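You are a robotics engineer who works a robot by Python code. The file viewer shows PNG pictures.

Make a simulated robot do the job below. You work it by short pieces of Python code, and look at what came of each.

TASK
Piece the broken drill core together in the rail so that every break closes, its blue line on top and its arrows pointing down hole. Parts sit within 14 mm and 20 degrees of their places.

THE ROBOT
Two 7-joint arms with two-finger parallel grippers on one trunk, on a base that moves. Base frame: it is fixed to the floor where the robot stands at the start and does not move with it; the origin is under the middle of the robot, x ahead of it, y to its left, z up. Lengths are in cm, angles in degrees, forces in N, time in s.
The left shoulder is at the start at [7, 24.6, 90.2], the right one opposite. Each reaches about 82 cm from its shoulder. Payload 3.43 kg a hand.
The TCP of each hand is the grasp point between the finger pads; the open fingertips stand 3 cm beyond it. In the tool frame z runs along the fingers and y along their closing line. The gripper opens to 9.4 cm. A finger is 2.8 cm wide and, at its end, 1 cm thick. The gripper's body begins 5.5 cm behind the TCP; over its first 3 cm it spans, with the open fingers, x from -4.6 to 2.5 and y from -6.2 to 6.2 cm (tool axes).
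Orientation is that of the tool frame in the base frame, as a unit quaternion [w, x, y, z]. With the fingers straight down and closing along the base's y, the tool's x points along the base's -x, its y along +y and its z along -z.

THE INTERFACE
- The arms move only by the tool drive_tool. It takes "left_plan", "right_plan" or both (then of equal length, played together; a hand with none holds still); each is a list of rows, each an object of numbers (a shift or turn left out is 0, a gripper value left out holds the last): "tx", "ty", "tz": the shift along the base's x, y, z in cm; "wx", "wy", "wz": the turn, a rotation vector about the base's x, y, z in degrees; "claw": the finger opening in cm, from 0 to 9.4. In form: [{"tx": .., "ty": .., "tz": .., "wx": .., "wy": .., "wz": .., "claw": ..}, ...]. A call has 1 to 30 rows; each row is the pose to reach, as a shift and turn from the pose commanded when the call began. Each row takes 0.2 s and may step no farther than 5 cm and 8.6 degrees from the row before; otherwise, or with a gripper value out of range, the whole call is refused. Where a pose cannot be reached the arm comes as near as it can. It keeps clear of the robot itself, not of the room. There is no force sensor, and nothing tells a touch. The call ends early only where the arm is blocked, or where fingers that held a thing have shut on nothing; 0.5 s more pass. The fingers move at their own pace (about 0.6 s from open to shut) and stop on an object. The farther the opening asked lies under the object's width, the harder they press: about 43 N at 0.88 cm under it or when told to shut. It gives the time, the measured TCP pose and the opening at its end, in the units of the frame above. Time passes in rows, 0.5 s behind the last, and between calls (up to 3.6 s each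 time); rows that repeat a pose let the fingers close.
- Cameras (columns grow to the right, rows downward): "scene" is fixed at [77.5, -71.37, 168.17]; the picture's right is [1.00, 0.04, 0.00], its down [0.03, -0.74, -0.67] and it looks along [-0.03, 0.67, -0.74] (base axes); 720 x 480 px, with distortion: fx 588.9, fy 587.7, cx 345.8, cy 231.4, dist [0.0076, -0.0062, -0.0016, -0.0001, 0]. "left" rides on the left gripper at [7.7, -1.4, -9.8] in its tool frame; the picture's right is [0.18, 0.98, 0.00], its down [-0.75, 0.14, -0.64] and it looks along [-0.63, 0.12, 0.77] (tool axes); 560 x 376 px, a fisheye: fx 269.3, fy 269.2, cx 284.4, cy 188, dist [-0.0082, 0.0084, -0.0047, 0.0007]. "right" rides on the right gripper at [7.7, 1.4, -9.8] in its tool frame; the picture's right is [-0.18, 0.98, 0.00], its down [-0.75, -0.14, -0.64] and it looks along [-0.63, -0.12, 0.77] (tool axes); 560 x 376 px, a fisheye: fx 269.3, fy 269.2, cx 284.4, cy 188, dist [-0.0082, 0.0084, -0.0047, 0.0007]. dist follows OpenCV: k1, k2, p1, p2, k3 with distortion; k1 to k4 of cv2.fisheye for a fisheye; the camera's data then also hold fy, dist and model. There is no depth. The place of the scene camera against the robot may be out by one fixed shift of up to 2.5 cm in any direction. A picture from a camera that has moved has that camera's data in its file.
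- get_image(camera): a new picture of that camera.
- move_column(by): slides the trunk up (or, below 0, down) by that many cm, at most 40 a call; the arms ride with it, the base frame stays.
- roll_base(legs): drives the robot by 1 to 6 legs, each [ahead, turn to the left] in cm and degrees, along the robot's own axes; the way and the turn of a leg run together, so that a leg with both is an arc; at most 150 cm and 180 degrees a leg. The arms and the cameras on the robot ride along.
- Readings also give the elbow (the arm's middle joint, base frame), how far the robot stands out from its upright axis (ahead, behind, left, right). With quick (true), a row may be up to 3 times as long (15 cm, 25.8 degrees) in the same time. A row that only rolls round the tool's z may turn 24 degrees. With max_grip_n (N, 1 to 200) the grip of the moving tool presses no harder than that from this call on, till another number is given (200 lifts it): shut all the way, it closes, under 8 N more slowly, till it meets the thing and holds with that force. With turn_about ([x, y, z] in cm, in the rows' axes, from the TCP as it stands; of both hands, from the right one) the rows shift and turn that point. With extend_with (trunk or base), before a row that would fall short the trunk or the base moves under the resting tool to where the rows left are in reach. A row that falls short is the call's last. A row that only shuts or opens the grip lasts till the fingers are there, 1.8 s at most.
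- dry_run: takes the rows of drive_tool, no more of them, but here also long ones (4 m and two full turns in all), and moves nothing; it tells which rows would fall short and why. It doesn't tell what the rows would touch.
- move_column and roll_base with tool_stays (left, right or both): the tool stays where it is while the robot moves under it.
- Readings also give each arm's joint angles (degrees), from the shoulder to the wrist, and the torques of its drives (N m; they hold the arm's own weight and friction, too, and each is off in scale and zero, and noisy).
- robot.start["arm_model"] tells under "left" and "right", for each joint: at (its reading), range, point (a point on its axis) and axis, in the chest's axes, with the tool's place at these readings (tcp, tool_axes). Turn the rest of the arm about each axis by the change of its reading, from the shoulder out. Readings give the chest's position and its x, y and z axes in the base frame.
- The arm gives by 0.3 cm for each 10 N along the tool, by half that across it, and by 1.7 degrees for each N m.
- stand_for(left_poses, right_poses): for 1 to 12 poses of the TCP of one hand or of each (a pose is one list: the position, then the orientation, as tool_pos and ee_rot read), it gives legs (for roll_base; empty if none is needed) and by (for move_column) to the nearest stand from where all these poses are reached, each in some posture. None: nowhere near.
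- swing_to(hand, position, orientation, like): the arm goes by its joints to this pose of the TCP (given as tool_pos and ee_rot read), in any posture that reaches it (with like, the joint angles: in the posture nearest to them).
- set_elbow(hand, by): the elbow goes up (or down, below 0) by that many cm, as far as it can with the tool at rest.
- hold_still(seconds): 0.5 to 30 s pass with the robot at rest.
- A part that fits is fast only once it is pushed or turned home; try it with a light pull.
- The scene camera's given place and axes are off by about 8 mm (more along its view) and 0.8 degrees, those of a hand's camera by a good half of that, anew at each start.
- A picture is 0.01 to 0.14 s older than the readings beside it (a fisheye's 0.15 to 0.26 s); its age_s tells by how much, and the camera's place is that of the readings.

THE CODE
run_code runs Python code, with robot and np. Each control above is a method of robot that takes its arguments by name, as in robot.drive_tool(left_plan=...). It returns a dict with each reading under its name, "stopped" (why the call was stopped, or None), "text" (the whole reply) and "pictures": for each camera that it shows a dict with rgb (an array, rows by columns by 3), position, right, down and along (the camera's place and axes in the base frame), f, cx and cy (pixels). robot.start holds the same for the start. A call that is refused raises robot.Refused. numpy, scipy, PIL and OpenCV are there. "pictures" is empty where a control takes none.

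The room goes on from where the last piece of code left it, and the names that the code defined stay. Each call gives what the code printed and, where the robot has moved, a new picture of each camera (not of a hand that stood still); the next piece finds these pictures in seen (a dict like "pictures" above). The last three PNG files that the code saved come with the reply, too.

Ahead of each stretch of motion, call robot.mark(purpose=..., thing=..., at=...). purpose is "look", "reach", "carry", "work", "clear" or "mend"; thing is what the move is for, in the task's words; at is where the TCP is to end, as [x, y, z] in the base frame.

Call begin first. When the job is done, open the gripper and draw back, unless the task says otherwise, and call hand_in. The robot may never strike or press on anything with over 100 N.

Request:
begin()

```text
The code runs in /workdir/runs/start0.
t: 0.0
left_tool_pos: [49.47, 17.87, 113.33]
left_ee_rot: [0.001, 0.0, 1.0, 0.0]
left_finger_gap: 9.41
left_joint angles: [157.4, 0.0, 16.5, 43.7, 56.6, -152.0, 75.9]
left_joint torques: [11.29, 1.14, 1.77, -8.46, -0.44, -0.14, 0.02]
left_elbow: [20.87, 23.84, 115.82]
right_tool_pos: [37.0, -20.72, 114.91]
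right_ee_rot: [0.001, 0.0, 1.0, 0.001]
right_finger_gap: 9.4
right_joint angles: [169.6, 29.5, 51.5, 75.5, 44.0, -163.9, 111.5]
right_joint torques: [8.56, -2.42, 2.98, -5.78, 0.05, -0.19, -0.06]
right_elbow: [13.77, -36.77, 115.82]
trunk travel left (down, up): [-48.2, 35.8]
robot x, y, heading: [-0.13, -0.05, 0.0]
stands out: [54.8, 27.2, 30.9, 44.9]
chest position: [-0.16, 0.04, 90.26]
chest axes: [[1.0, 0.0, -0.0001], [0.0, 1.0, 0.0], [0.0001, 0.0, 1.0]]
at 0 s; pictures: scene, right, left
```

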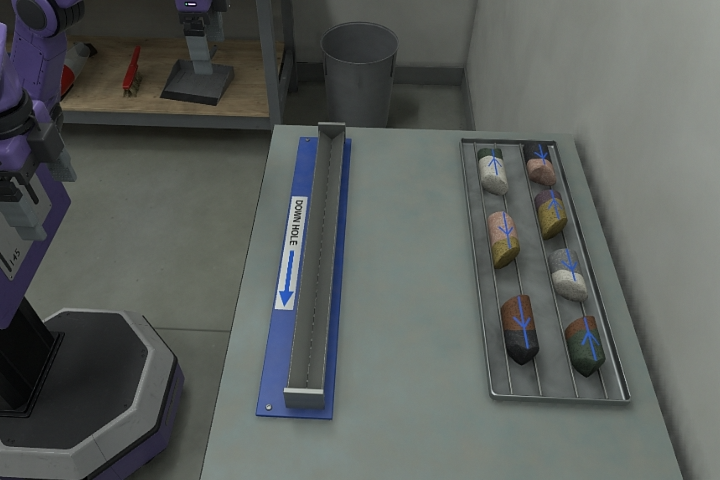

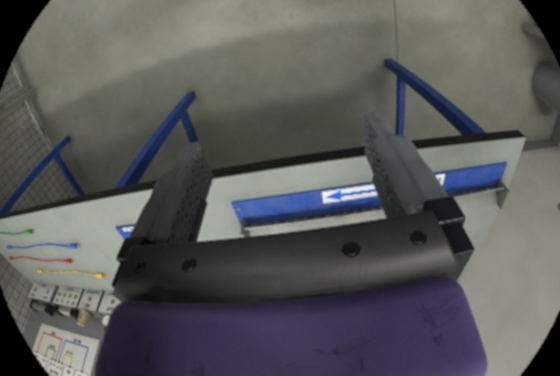

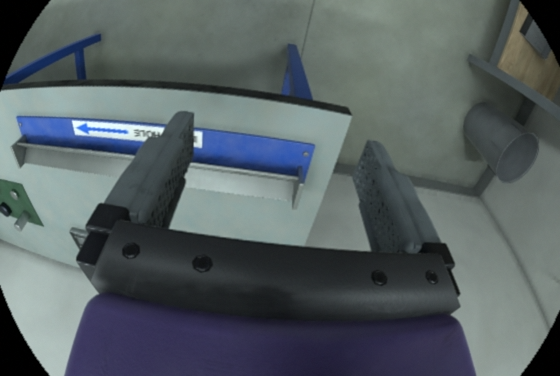

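```python
import cv2, json
from PIL import Image
S=robot.start
print(S.keys())
for k,p in S['pictures'].items():
    print(k,{a:(b if a!='rgb' else b.shape) for a,b in p.items()})
print(S['arm_model'])
def save(rgb,name,box=None,s=1):
    im=Image.fromarray(np.asarray(rgb).astype(np.uint8))
    if box: im=im.crop(box)
    im=im.resize((int(im.width*s),int(im.height*s)),Image.BICUBIC); im.save(name)
ims=[]
for i in range(8):
    r=robot.get_image(camera='scene'); ims.append(r['pictures']['scene']['rgb'].astype(float))
print(r.keys())
avg0=np.mean(ims,0)
sc0=r['pictures']['scene']
save(avg0,'a.png',(450,125,650,285),6)
save(avg0,'b.png',(450,240,650,410),6)
save(avg0,'c.png',(230,110,400,430),3.5)
```

```text
dict_keys(['stopped', 'text', 't', 'left_tool_pos', 'left_ee_rot', 'left_finger_gap', 'left_joint angles', 'left_joint torques', 'left_elbow', 'right_tool_pos', 'right_ee_rot', 'right_finger_gap', 'right_joint angles', 'right_joint torques', 'right_elbow', 'trunk travel left (down, up)', 'robot x, y, heading', 'stands out', 'chest position', 'chest axes', 'pictures', 'arm_model'])
scene {'position': array([ 77.5 , -71.37, 168.17]), 'right': array([0.9991, 0.0434, 0.    ]), 'down': array([ 0.0321, -0.7384, -0.6736]), 'along': array([-0.0292,  0.6729, -0.7391]), 'f': 588.9, 'cx': 345.8, 'cy': 231.4, 'fy': 587.7, 'dist': array([ 0.0076, -0.0062, -0.0016, -0.0001,  0.    ]), 'model': 'radial', 'age_s': 0.108, 'rgb': (480, 720, 3)}
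right {'position': array([ 29.22, -19.29, 124.62]), 'right': array([0.1826, 0.9831, 0.0027]), 'down': array([ 0.7534, -0.1417,  0.6422]), 'along': array([ 0.6318, -0.1153, -0.7665]), 'f': 269.3, 'cx': 284.4, 'cy': 188.0, 'fy': 269.2, 'dist': array([-0.0082,  0.0084, -0.0047,  0.0007]), 'model': 'fisheye', 'age_s': 0.172, 'rgb': (376, 560, 3)}
left {'position': array([ 41.64,  16.46, 123.18]), 'right': array([-0.1843,  0.9829, -0.001 ]), 'down': array([0.7528, 0.1418, 0.6428]), 'along': array([ 0.6319,  0.1177, -0.7661]), 'f': 269.3, 'cx': 284.4, 'cy': 188.0, 'fy': 269.2, 'dist': array([-0.0082,  0.0084, -0.0047,  0.0007]), 'model': 'fisheye', 'age_s': 0.213, 'rgb': (376, 560, 3)}
{'left': {'at': [157.38, 0.04, 16.48, 43.72, 56.6, -152.01, 75.91], 'range': [[-66.0, 170.0], [-23.0, 147.0], [-147.0, 147.0], [2.0, 144.0], [-164.0, 164.0], [-164.0, 164.0], [-172.0, 172.0]], 'point': [[6.99, 17.71, 0.01], [6.99, 24.63, 0.01], [10.33, 24.64, 8.03], [20.75, 23.81, 25.64], [29.16, 22.33, 32.74], [49.4, 17.88, 42.12], [49.4, 17.88, 36.62]], 'axis': [[0.0, -1.0, 0.0], [-0.9231, 0.0, 0.3844], [-0.3844, -0.0007, -0.9231], [0.2616, 0.9589, -0.1097], [-0.8897, 0.1955, -0.4125], [-0.8402, -0.2108, 0.4997], [-0.0006, 0.0001, 1.0]], 'slides': [False, False, False, False, False, False, False], 'tcp': [49.41, 17.88, 23.12], 'tool_axes': [[-1.0, -0.0001, -0.0006], [-0.0001, 1.0, -0.0001], [0.0006, -0.0001, -1.0]]}, 'right': {'at': [169.6, 29.47, 51.49, 75.46, 44.03, -163.87, 111.53], 'range': [[-66.0, 170.0], [-23.0, 147.0], [-147.0, 147.0], [2.0, 144.0], [-164.0, 164.0], [-164.0, 164.0], [-172.0, 172.0]], 'point': [[6.99, -17.7, 0.01], [6.99, -24.62, 0.01], [8.35, -28.9, 7.45], [13.56, -36.85, 25.59], [20.99, -33.03, 32.91], [36.9, -20.84, 43.66], [36.91, -20.83, 38.16]], 'axis': [[0.0, -1.0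, 0.0], [0.9836, 0.0, -0.1804], [0.1571, -0.492, 0.8563], [-0.7143, 0.5421, 0.4425], [0.6995, 0.5359, 0.4727], [0.8061, 0.32, -0.4977], [0.0024, 0.0016, -1.0]], 'slides': [False, False, False, False, False, False, False], 'tcp': [36.95, -20.81, 24.66], 'tool_axes': [[-1.0, -0.0019, -0.0024], [-0.0018, 1.0, 0.0016], [0.0024, 0.0016, -1.0]]}}
dict_keys(['stopped', 'text', 'taken', 'pictures'])
at 0 s; pictures: a.png, b.png, c.png
```

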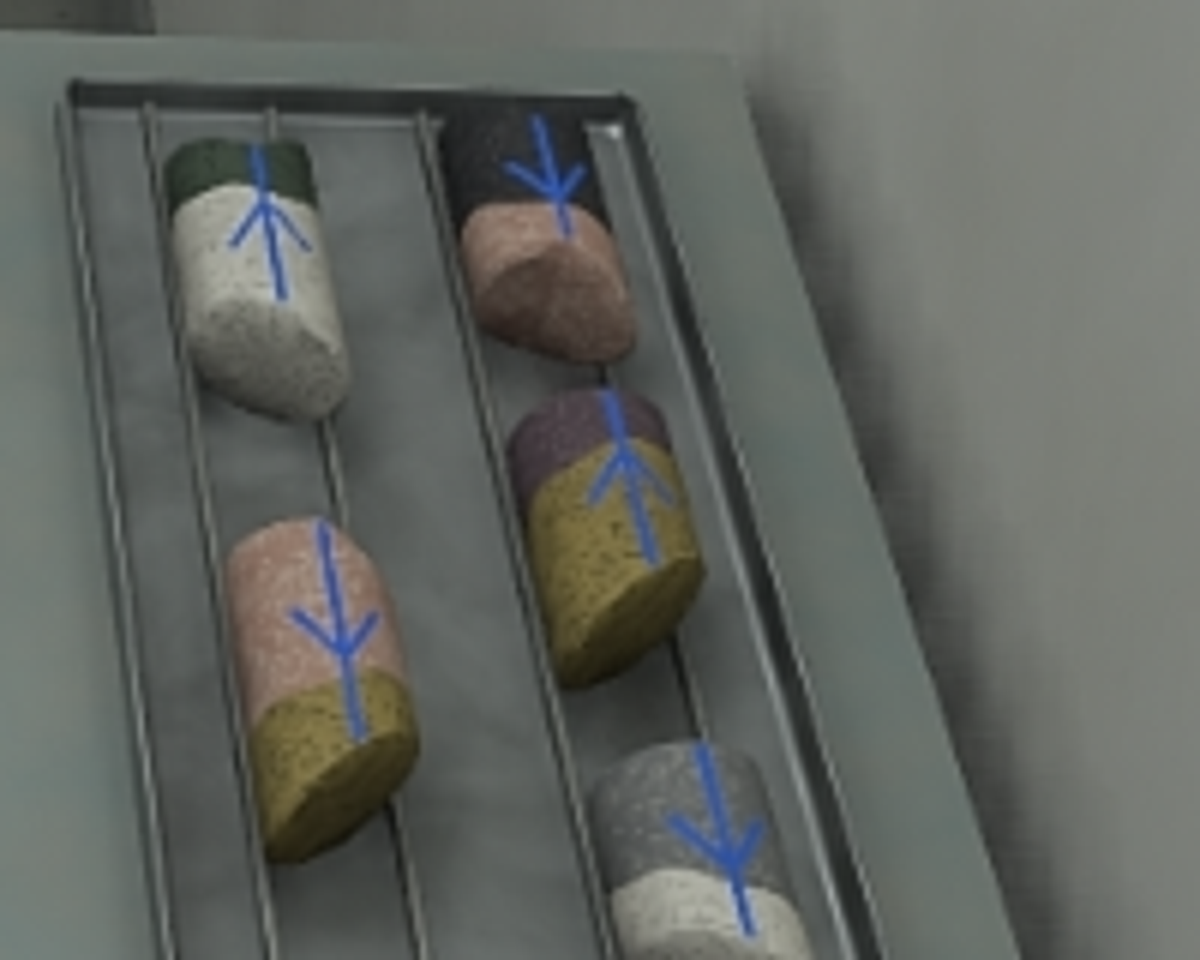

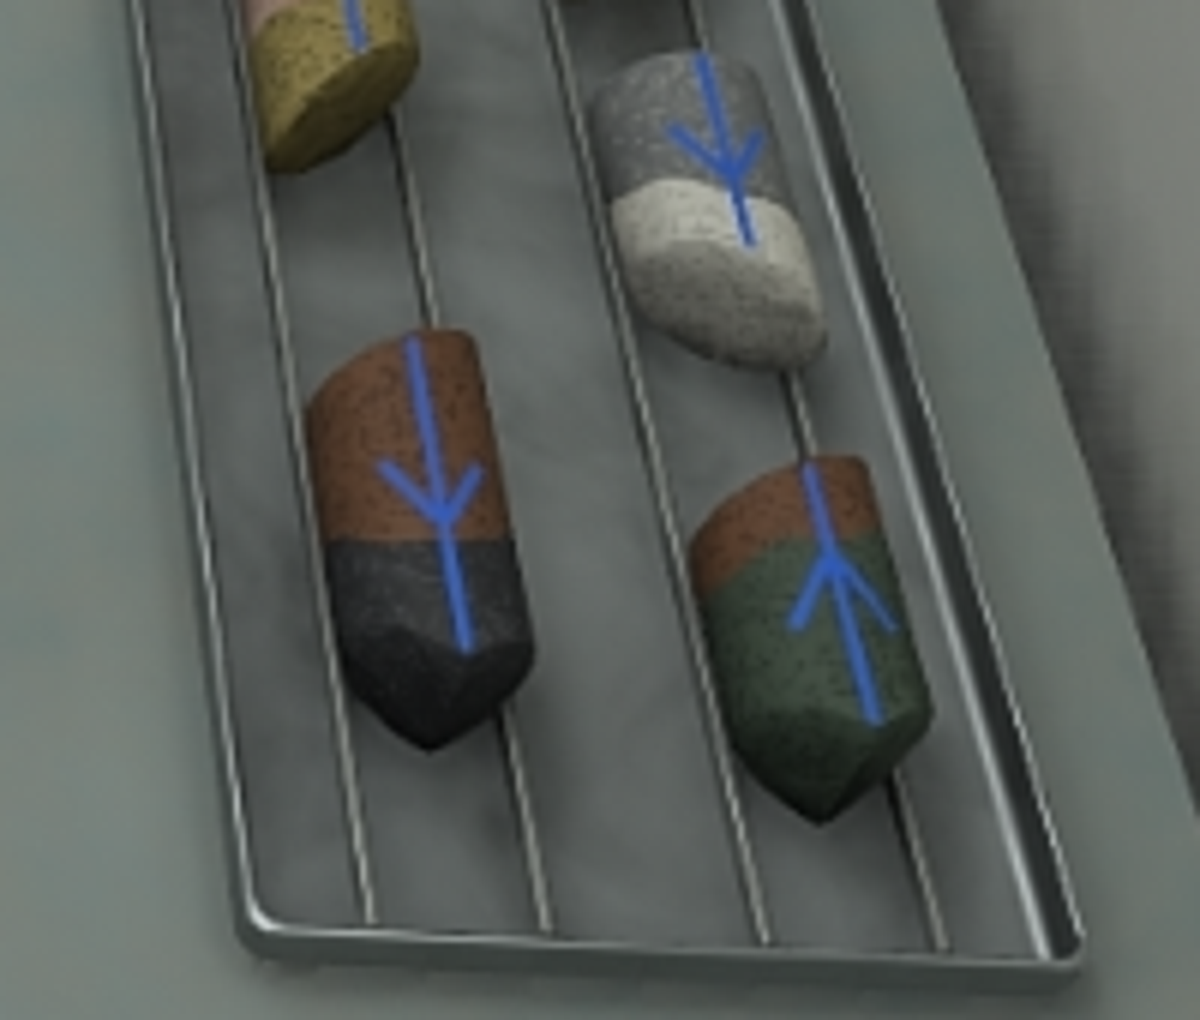

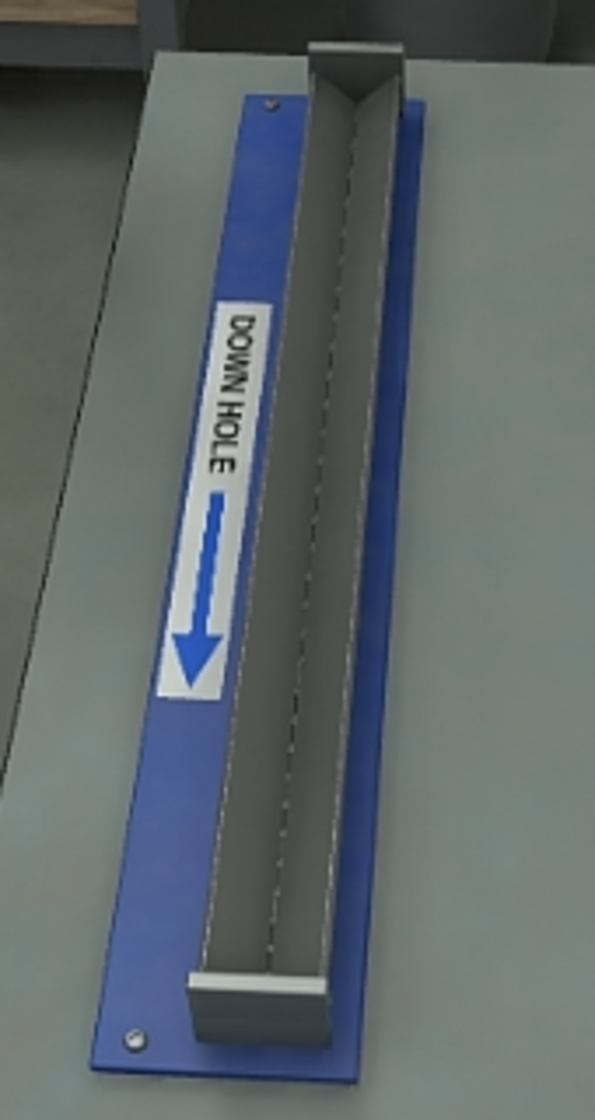

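```python
def grab(cam,n=6):
    ims=[]
    for i in range(n):
        p=robot.get_image(camera=cam)['pictures'][cam]; ims.append(p['rgb'].astype(float))
    p=dict(p); p['rgb']=np.mean(ims,0); return p
def KK(p): return np.array([[p['f'],0,p['cx']],[0,p['fy'],p['cy']],[0,0,1]])
def RR(p): return np.stack([p['right'],p['down'],p['along']],1)
def ray(p,uv):
    a=np.array(uv,float).reshape(-1,1,2)
    if p['model']=='fisheye': n=cv2.fisheye.undistortPoints(a,KK(p),np.array(p['dist'],float))
    else: n=cv2.undistortPoints(a,KK(p),np.array(p['dist'],float))
    n=n.reshape(-1,2); d=np.c_[n,np.ones(len(n))]@RR(p).T
    d/=np.linalg.norm(d,axis=1,keepdims=True)
    return d.squeeze()
def proj(p,X):
    X=np.array(X,float).reshape(-1,3); c=(X-p['position'])@RR(p)
    k=p['dist']
    if p['model']=='fisheye':
        r=np.hypot(c[:,0],c[:,1]); th=np.arctan2(r,c[:,2])
        td=th*(1+k[0]*th**2+k[1]*th**4+k[2]*th**6+k[3]*th**8)
        x=c[:,0]/np.maximum(r,1e-9)*td; y=c[:,1]/np.maximum(r,1e-9)*td
    else:
        a=c[:,0]/c[:,2]; b=c[:,1]/c[:,2]; r2=a*a+b*b; f=1+k[0]*r2+k[1]*r2**2+k[4]*r2**3
        x=a*f+2*k[2]*a*b+k[3]*(r2+2*a*a); y=b*f+k[2]*(r2+2*b*b)+2*k[3]*a*b
    return np.c_[p['f']*x+p['cx'],p['fy']*y+p['cy']].squeeze()
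def onz(p,uv,z):
    d=ray(p,uv).reshape(-1,3); t=(z-p['position'][2])/d[:,2]
    return (p['position']+d*t[:,None]).squeeze()
def tri(obs):
    A=np.zeros((3,3)); b=np.zeros(3)
    for p,uv in obs:
        d=ray(p,uv); M=np.eye(3)-np.outer(d,d); A+=M; b+=M@p['position']
    X=np.linalg.solve(A,b)
    return X,[np.round(proj(p,X)-uv,1) for p,uv in obs]
np.set_printoptions(precision=2,suppress=True,linewidth=150)
sc0=grab('scene',10); L0=grab('left'); R0=grab('right')
save(L0['rgb'],'a.png',(0,70,380,270),4)
save(R0['rgb'],'b.png',(200,110,560,270),4)
```

```text
at 0 s; pictures: a.png, b.png
```

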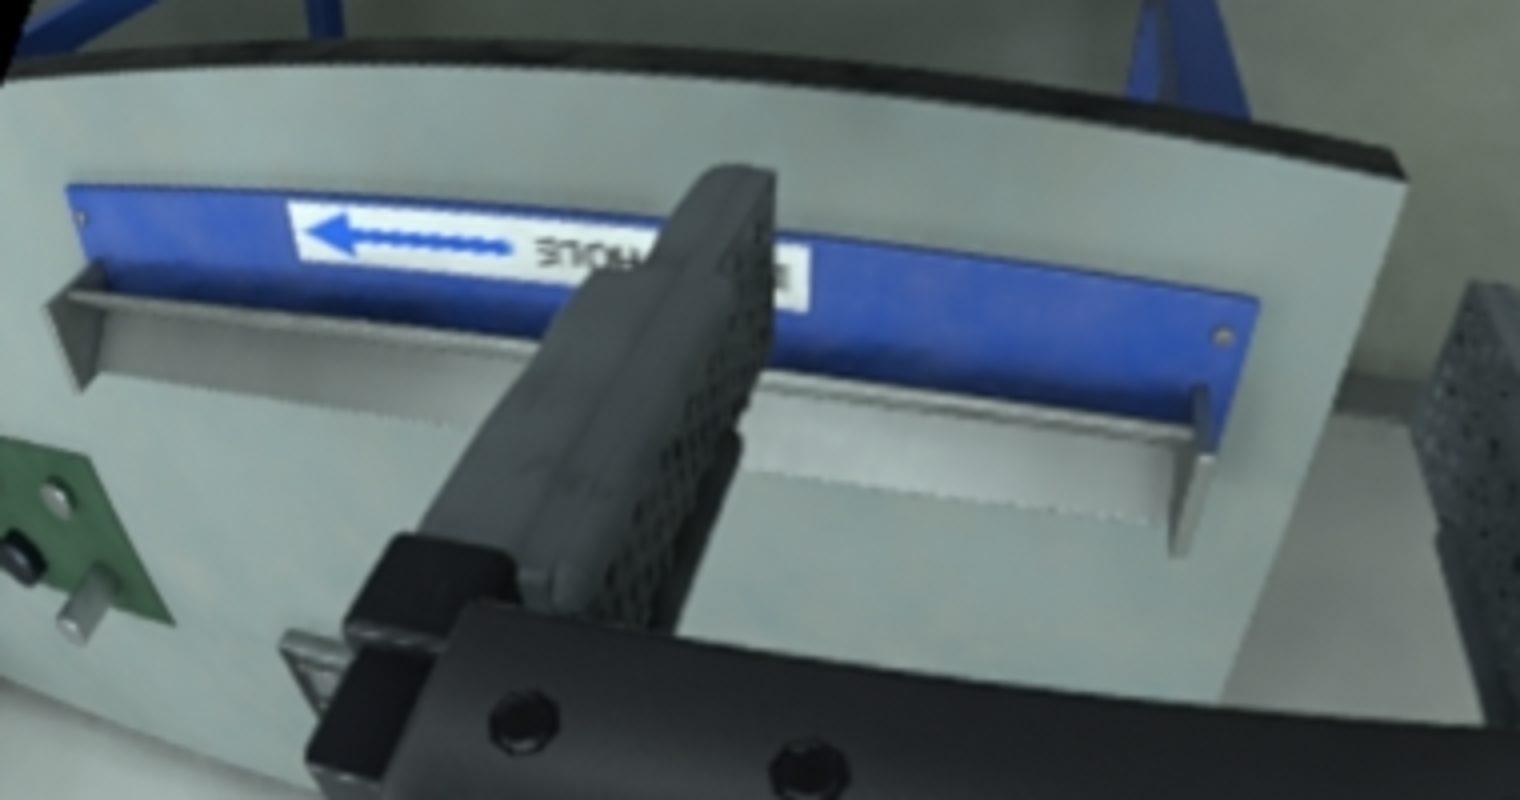

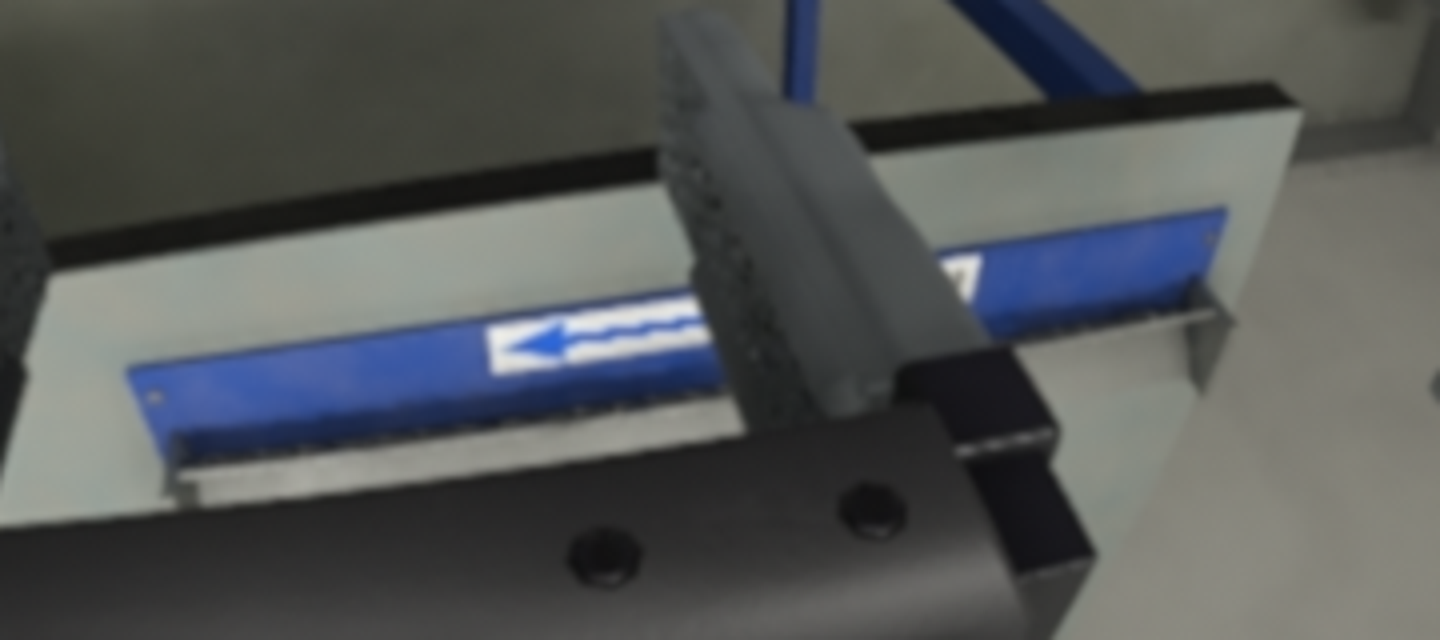

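```python
def px(o,s):
    return lambda X,Y: np.array([o[0]+X/s-0.5,o[1]+Y/s-0.5])
fl=px((0,70),4); fr=px((200,110),4); fs=px((230,110),3.5)
pts={
'screwN':[(L0,fl(81,217)),(R0,fr(155,397)),(sc0,fs(135,1039))],
'screwF':[(L0,fl(1223,336)),(R0,fr(1210,238)),(sc0,fs(271,104))],
'labN0':[(L0,fl(288,203)),(R0,fr(488,327)),(sc0,fs(156,696))],
'labN1':[(L0,fl(301,259)),(R0,fr(494,375)),(sc0,fs(220,699))],
'labF0':[(L0,fl(811,246)),(R0,fr(981,254)),(sc0,fs(218,302))],
'labF1':[(L0,fl(808,312)),(sc0,fs(273,304))],
'tabc':[(L0,fl(1408,183)),(R0,fr(1301,108)),(sc0,fs(156,52))],
'plN0':[(L0,fl(67,186)),(R0,fr(127,370)),(sc0,fs(91,1067))],
'plF0':[(L0,fl(1259,299)),(R0,fr(1228,209)),(sc0,fs(246,95))],
'endF0':[(L0,fl(1214,457)),(R0,fr(1237,320)),(sc0,fs(309,43))],
'endF1':[(L0,fl(1187,555)),(R0,fr(1203,396)),(sc0,fs(403,45))],
'endN0':[(L0,fl(47,305)),(sc0,fs(188,989))],
'endN1':[(L0,fl(79,392)),(sc0,fs(326,994))],
}
for k,o in pts.items():
    print(k,*tri(o), '| hands only', tri(o[:2])[0] if len(o)==3 else '')
```

```text
screwN [ 63.74 -34.11  88.19] [array([1.6, 0.5]), array([2.9, 3.6]), array([-6.7,  5. ])] | hands only [ 63.41 -34.66  87.92]
screwF [64.2  24.53 87.94] [array([3.3, 5.8]), array([5. , 3.6]), array([-4.4, 10.8])] | hands only [64.23 24.08 86.4 ]
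labN0 [ 62.45 -17.55  88.13] [array([1.4, 1.4]), array([5. , 4.2]), array([-6.3,  7. ])] | hands only [ 62.35 -18.4   87.32]
labN1 [ 65.46 -17.58  88.11] [array([1.4, 1.8]), array([4.5, 3.7]), array([-6.2,  7. ])] | hands only [ 65.33 -18.38  87.37]
labF0 [62.66  7.95 87.98] [array([2.1, 4.5]), array([5.8, 3.9]), array([-5.3,  9.5])] | hands only [62.69  7.27 86.58]
labF1 [65.64  8.31 89.  ] [array([3.2, 8. ]), array([-5.6,  4.2])] | hands only 
tabc [56.51 29.91 87.33] [array([3.3, 6.3]), array([5.6, 3.7]), array([-4.3, 10.8])] | hands only [56.51 29.71 85.49]
plN0 [ 62.08 -35.13  87.82] [array([1.7, 0.3]), array([2.6, 3.6]), array([-6.4,  4.4])] | hands only [ 61.74 -35.6   87.62]
plF0 [62.52 25.6  87.65] [array([3.3, 6.4]), array([5.1, 3.5]), array([-4.6, 10.9])] | hands only [62.48 25.14 86.1 ]
endF0 [66.75 24.61 92.27] [array([4. , 5.5]), array([5.1, 4.4]), array([-4. , 11.9])] | hands only [66.89 24.14 90.72]
endF1 [72.37 24.65 92.18] [array([2.8, 6.3]), array([5.3, 3.1]), array([-3.5, 12.4])] | hands only [72.83 24.29 90.43]
endN0 [ 66.58 -33.62  92.84] [array([1.4, 2.7]), array([-4.5,  1.8])] | hands only 
endN1 [ 72.04 -33.7   92.92] [array([1.4, 2.8]), array([-4.6,  2.2])] | hands only
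at 0 s; pictures: none, as the robot has not moved
```

```python
fa=px((450,125),6); fb=px((450,240),6)
lines={'A':(fa(283,300),fa(256,146)),'B':(fa(538,116),fa(567,237)),'C':(fa(322,520),fa(361,741)),'D':(fa(654,564),fa(608,391)),
'E':(fb(702,54),fb(751,246)),'F':(fb(411,338),fb(466,652)),'G':(fb(877,724),fb(809,464))}
for k,(a,b) in lines.items():
    print(k,onz(sc0,a,93),onz(sc0,b,93))
for k,o in pts.items(): print(k,onz(sc0,o[-1][1],87.5))
im=sc0['rgb'].copy()
save(im,'a.png',(0,100,120,260),7)
save(im,'b.png',(150,0,270,110),8)
print(proj(sc0,[[49.47,17.87-4.7,110.33],[49.47,17.87+4.7,110.33],[37,-20.72-4.7,111.9],[37,-20.72+4.7,111.9]]))
save(np.vstack([L0['rgb'][90:290,80:480],R0['rgb'][90:290,80:480]]),'c.png',None,3)
```

```text
A [102.42  12.87  93.  ] [102.5   20.43  93.  ]
B [112.05  22.37  93.  ] [111.9   16.27  93.  ]
C [102.33   3.15  93.  ] [102.25  -5.54  93.  ]
D [111.81   1.74  93.  ] [111.86   9.1   93.  ]
E [111.76  -5.25  93.  ] [111.66 -12.04  93.  ]
F [102.13 -15.48  93.  ] [102.02 -24.93  93.  ]
G [111.53 -26.5   93.  ] [111.61 -19.02  93.  ]
screwN [ 64.49 -32.98  87.5 ]
screwF [64.75 28.68 87.5 ]
labN0 [ 63.2  -15.71  87.5 ]
labN1 [ 66.24 -15.75  87.5 ]
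labF0 [63.32 11.07 87.5 ]
labF1 [66.41 11.05 87.5 ]
tabc [57.01 33.55 87.5 ]
plN0 [ 62.84 -34.29  87.5 ]
plF0 [63.12 29.49 87.5 ]
endF0 [66.63 34.91 87.5 ]
endF1 [72.63 34.96 87.5 ]
endN0 [ 66.44 -30.64  87.5 ]
endN1 [ 72.3  -30.61  87.5 ]
[[202.9   88.52]
 [213.58  58.65]
 [ 37.87 252.5 ]
 [ 65.2  199.79]]
at 0 s; pictures: a.png, b.png, c.png
```

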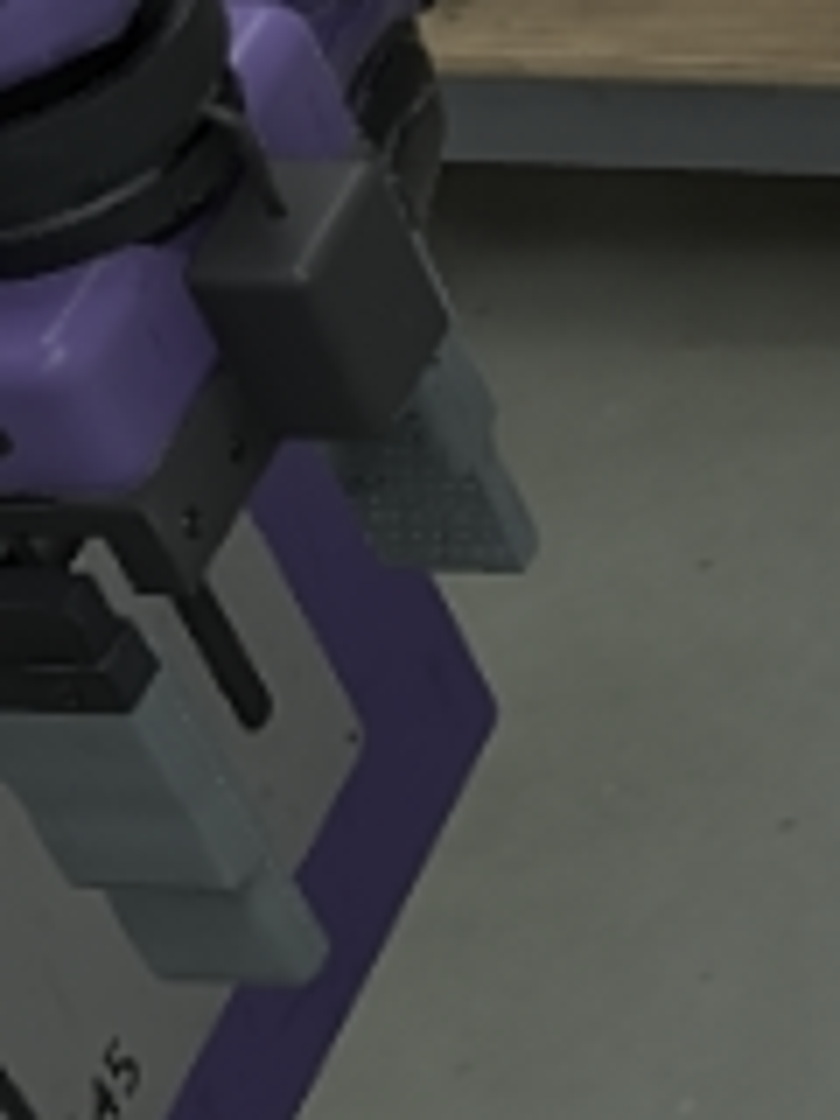

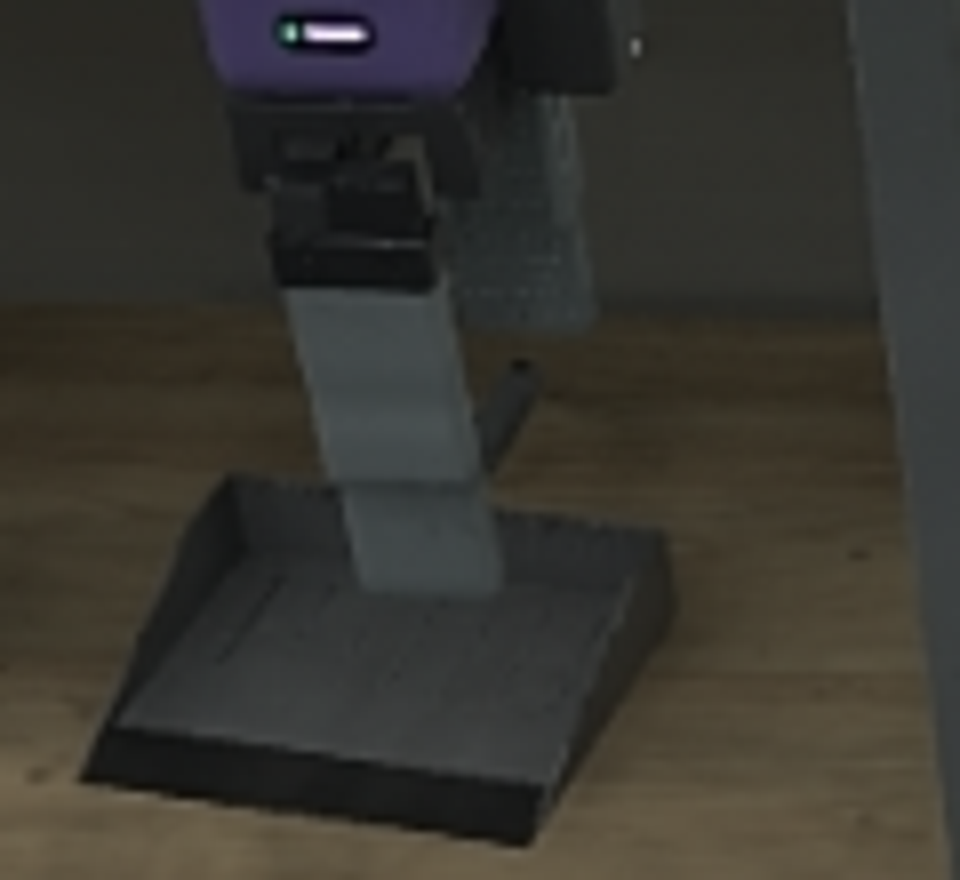

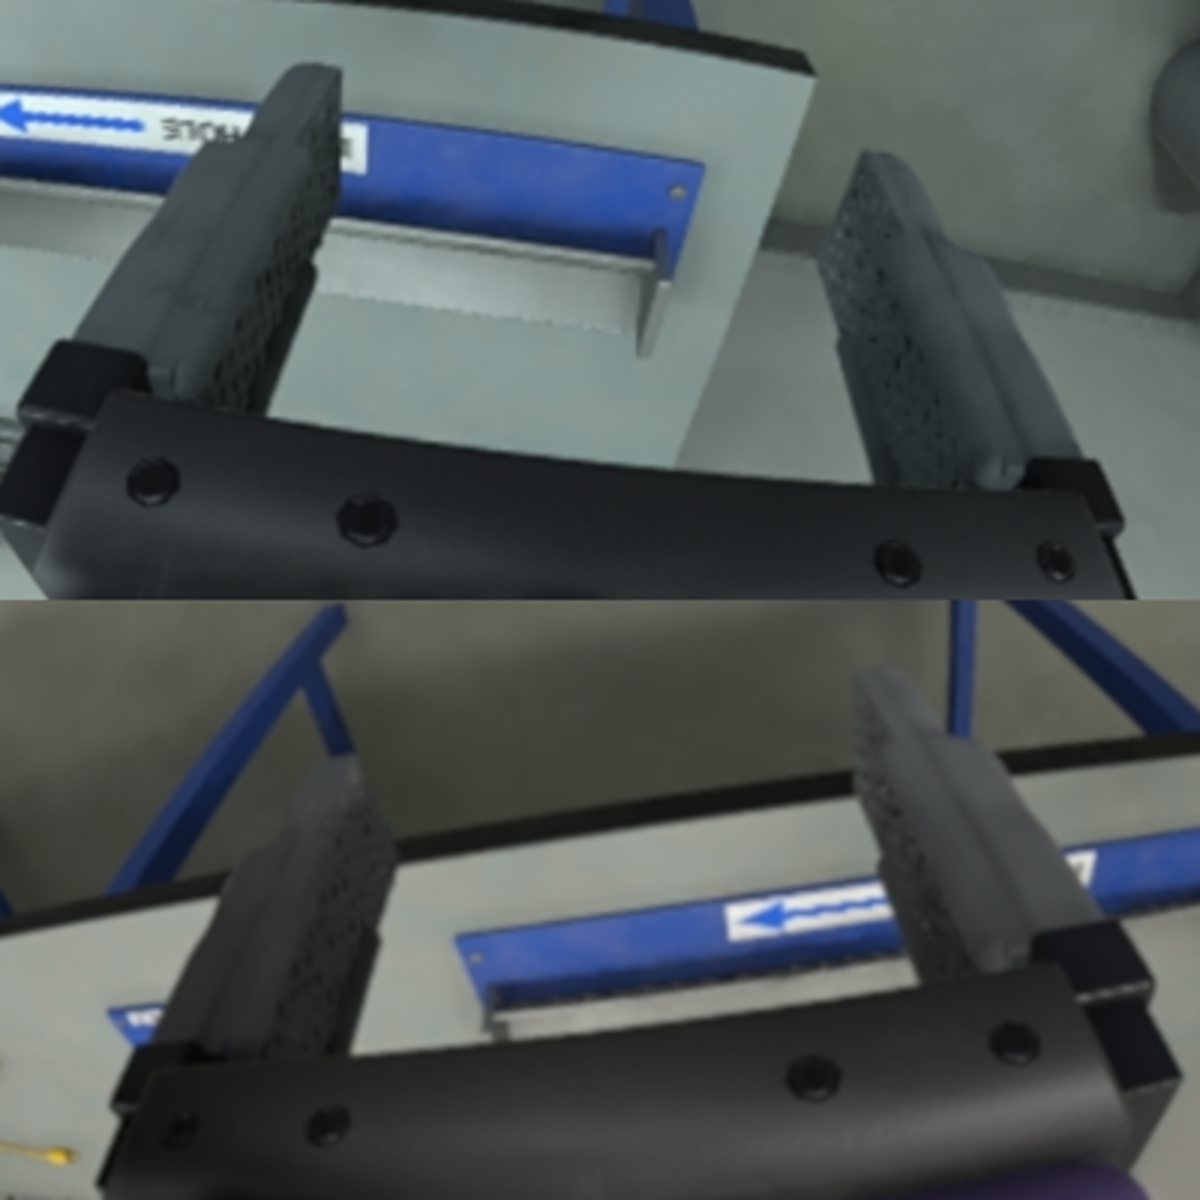

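```python
from scipy.spatial.transform import Rotation as Rot
from scipy.optimize import least_squares
def Rq(q): return Rot.from_quat([q[1],q[2],q[3],q[0]])
def qR(R):
    q=R.as_quat(); return [float(q[3]),float(q[0]),float(q[1]),float(q[2])]
sc0['cam']='scene'; L0['cam']='left'; R0['cam']='right'
CAL={'scene':np.zeros(6),'left':np.zeros(6),'right':np.zeros(6)}
def cor(p,cal=None):
    c=(cal or CAL)[p['cam']]; R=RR(p); q=dict(p)
    q['position']=p['position']+R@c[:3]
    R2=R@Rot.from_rotvec(np.radians(c[3:])).as_matrix()
    q['right'],q['down'],q['along']=R2.T
    return q
def tool(st,h,v): return np.array(st[h+'_tool_pos'])+Rq(st[h+'_ee_rot']).apply(v)
f1=px((0,100),7); f2=px((150,0),8); f3=px((80,90),3); f4=px((80,-110),3)
known=[(sc0,tool(S,'right',[0,4.7,3]),f1(456,569),1.2),(sc0,tool(S,'right',[0,-5.7,3]),f1(236,981),1.2),
(sc0,tool(S,'left',[0,4.7,3]),f2(528,332),1.2),(sc0,tool(S,'left',[0,-5.7,3]),f2(431,595),1.2),
(L0,tool(S,'left',[1.3,-4.7,3]),f3(341,66),3),(L0,tool(S,'left',[1.3,4.7,3]),f3(863,150),3),
(R0,tool(S,'right',[1.3,-4.7,3]),f4(358,755),3),(R0,tool(S,'right',[1.3,4.7,3]),f4(855,670),3)]
for p,X,uv,s in known: print(p['cam'],proj(p,X)-uv)
samez=[['screwN','screwF'],['labN0','labN1','labF0','labF1','plN0','plF0'],['endF0','endF1','endN0','endN1']]
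def BA(verbose=True):
    global CAL,P3
    names=list(pts); cams=['scene','left','right']
    x0=np.concatenate([CAL[c] for c in cams]+[tri([(cor(p),uv) for p,uv in pts[k]])[0] for k in names])
    def res(x):
        cal={c:x[6*i:6*i+6] for i,c in enumerate(cams)}
        P={k:x[18+3*i:21+3*i] for i,k in enumerate(names)}
        r=[cal['scene']/[1.5,1.5,1.8,.5,.5,.5],cal['left']/[.25,.25,.35,.3,.3,.3],cal['right']/[.25,.25,.35,.3,.3,.3]]
        cache={}
        def C(p):
            if id(p) not in cache: cache[id(p)]=cor(p,cal)
            return cache[id(p)]
        for k in names:
            for p,uv in pts[k]: r.append((proj(C(p),P[k])-uv)/p.get('sig',0.7))
        for p,X,uv,s in known: r.append((proj(C(p),X)-uv)/s)
        for g in samez:
            z=np.array([P[k][2] for k in g]); r.append((z-z.mean())/0.05)
        return np.concatenate(r)
    o=least_squares(res,x0,loss='soft_l1',f_scale=2)
    x=o.x; CAL={c:x[6*i:6*i+6] for i,c in enumerate(cams)}
    P3={k:x[18+3*i:21+3*i] for i,k in enumerate(names)}
    sd=np.sqrt(np.diag(np.linalg.inv(o.jac.T@o.jac)))
    if verbose:
        print(CAL,o.cost)
        for i,k in enumerate(names): print(k,P3[k],sd[18+3*i:21+3*i],np.array([proj(cor(p),P3[k])-uv for p,uv in pts[k]]).round(1).tolist())
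        for p,X,uv,s in known: print(p['cam'],proj(cor(p),X)-uv)
BA()
for k,(a,b) in lines.items():
    print(k,onz(cor(sc0),a,91),onz(cor(sc0),b,91))
```

```text
scene [ 0.56 18.87]
scene [ 1.54 18.97]
scene [-1.89 17.65]
scene [-1.66 18.05]
left [8.49 5.33]
left [1.68 5.1 ]
right [-0.6   4.11]
right [2.47 4.62]
{'scene': array([ 0.2 ,  1.35,  1.5 , -0.73, -0.49, -0.12]), 'left': array([ 0.17,  0.12,  0.52, -0.26,  0.2 ,  0.43]), 'right': array([-0.02,  0.27, -0.46, -0.06,  0.2 , -0.04])} 13.74014472244164
screwN [ 64.36 -34.97  86.91] [0.25 0.19 0.26] [[0.4, 0.2], [-0.1, -0.0], [-0.1, 0.1]]
screwF [64.28 24.41 86.91] [0.2  0.21 0.26] [[-0.0, 0.1], [-0.1, 0.1], [-0.1, -0.2]]
labN0 [ 63.02 -18.14  86.69] [0.21 0.15 0.23] [[0.3, -0.3], [0.0, 0.0], [0.2, 0.3]]
labN1 [ 66.02 -18.15  86.69] [0.22 0.15 0.23] [[0.3, -0.1], [-0.2, -0.6], [0.4, 0.2]]
labF0 [62.97  7.81 86.67] [0.18 0.15 0.23] [[-0.1, 0.1], [0.0, -0.2], [0.0, -0.2]]
labF1 [66.01  7.75 86.67] [0.2  0.16 0.23] [[0.0, -0.1], [0.1, -0.0]]
tabc [56.59 29.98 86.09] [0.19 0.26 0.32] [[0.0, -0.1], [0.1, 0.1], [0.0, 0.1]]
plN0 [ 62.68 -36.05  86.65] [0.24 0.2  0.24] [[-0.1, 0.2], [-0.5, 0.5], [-0.2, -0.5]]
plF0 [62.56 25.47 86.66] [0.19 0.21 0.24] [[-0.1, 0.5], [0.0, 0.0], [-0.6, -0.2]]
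endF0 [66.78 24.37 91.41] [0.2  0.21 0.24] [[0.3, -0.4], [0.1, 0.8], [0.0, 0.4]]
endF1 [72.26 24.41 91.4 ] [0.23 0.22 0.24] [[-0.3, 0.5], [1.0, -0.7], [0.1, 0.5]]
endN0 [ 66.91 -34.84  91.39] [0.26 0.2  0.24] [[-0.4, 0.1], [0.0, -0.1]]
endN1 [ 72.35 -34.81  91.41] [0.29 0.2  0.24] [[-0.1, -0.4], [0.2, -0.0]]
scene [-0.31  0.15]
scene [-0.13  0.18]
scene [ 0.24 -0.61]
scene [ 0.11 -0.22]
left [1.05 0.37]
left [ 0.17 -0.31]
right [1.45 0.46]
right [-0.73  1.89]
A [101.3   10.77  91.  ] [101.29  18.09  91.  ]
B [110.63  19.99  91.  ] [110.57  14.09  91.  ]
C [101.32   1.32  91.  ] [101.34  -7.15  91.  ]
D [110.66  -0.02  91.  ] [110.62   7.14  91.  ]
E [110.71  -6.83  91.  ] [110.7  -13.46  91.  ]
F [101.33 -16.87  91.  ] [101.34 -26.14  91.  ]
G [110.76 -27.64  91.  ] [110.74 -20.3   91.  ]
at 0 s; pictures: none, as the robot has not moved
```

```python
sc=cor(sc0)
def onp(p,uv,ax,val):
    d=ray(p,uv).reshape(-1,3); t=(val-p['position'][ax])/d[:,ax]
    return (p['position']+d*t[:,None]).squeeze()
save(sc0['rgb'],'a.png',(305,115,365,165),18)
save(sc0['rgb'],'b.png',(270,365,345,425),15)
save(np.clip(sc0['rgb']*1.6,0,255),'c.png',(0,130,220,480),3.5)
for y in (8,12,15,18): print(y,onp(sc,[[70,201],[14,327],[60,335],[25,298]],1,y).tolist())
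print(onz(sc,[[185,380],[168,445]],3),onz(sc,[[177,357],[143,317]],22))
Rdown=Rq([0,0,1,0])
def Ryaw(a): return Rot.from_euler('z',a,degrees=True)*Rdown
def pose(x,y,z,a): return [x,y,z]+qR(Ryaw(a))
def sf(**k):
    try:
        r=robot.stand_for(**k); print(r['text'])
    except Exception as e: print('ERR',e)
sf(right_poses=[pose(110.7,-10,91,90),pose(69.5,-10,91,90)])
sf(right_poses=[pose(110.7,-24,91,90),pose(69.5,-10,91,90)])
sf(right_poses=[pose(110.7,-24,91,90)])
sf(left_poses=[pose(110.7,17,91,90)],right_poses=[pose(110.7,-24,91,90)])
sf(left_poses=[pose(110.7,3.5,91,90)],right_poses=[pose(110.7,-10,91,90)])
sf(left_poses=[pose(101.3,14,91,90)],right_poses=[pose(101.3,-3,91,90)])
```

```text
8 [[18.439740726624898, 8.0, 82.86217273192484], [-14.147675620770912, 8.0, 34.13773162501039], [-3.0169946592593107, 8.0, 31.06556872404846], [-5.402981610529935, 8.0, 47.90765365936399]]
12 [[15.45227519296921, 12.0, 78.66351628233352], [-18.77786511756534, 12.0, 27.482887604621737], [-7.086089157094477, 12.0, 24.25585769725845], [-9.59235314717067, 12.0, 41.946948157207146]]
15 [[13.211676042727461, 15.0, 75.51452394514004], [-22.250507240161184, 15.0, 22.491754589330213], [-10.137910030470863, 15.0, 19.148574427165897], [-12.734381799651231, 15.0, 37.47641903058951]]
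18 [[10.971076892485698, 18.0, 72.36553160794655], [-25.723149362757013, 18.0, 17.500621574038746], [-13.189730903847234, 18.0, 14.041291157073402], [-15.876410452131779, 18.0, 33.005889903971905]]
[[23.95 10.77  3.  ]
 [23.83 -9.23  3.  ]] [[26.4   7.97 22.  ]
 [13.38 20.45 22.  ]]
legs: [[0.0, -23.2], [57.12, 0.0], [0.0, 53.2]]
by: 20.0
legs: [[0.0, -26.6], [50.31, 0.0], [0.0, 56.6]]
by: 20.0
legs: [[0.0, -14.0], [61.85, 0.0], [0.0, 14.0]]
by: 20.0
legs: [[0.0, -14.0], [61.85, 0.0], [0.0, 14.0]]
by: 20.0
legs: [[0.0, -14.0], [61.85, 0.0], [0.0, 14.0]]
by: 20.0
legs: [[0.0, -8.1], [53.03, 0.0], [0.0, 8.1]]
by: 20.0
at 0 s; pictures: scene, a.png, b.png, c.png
```

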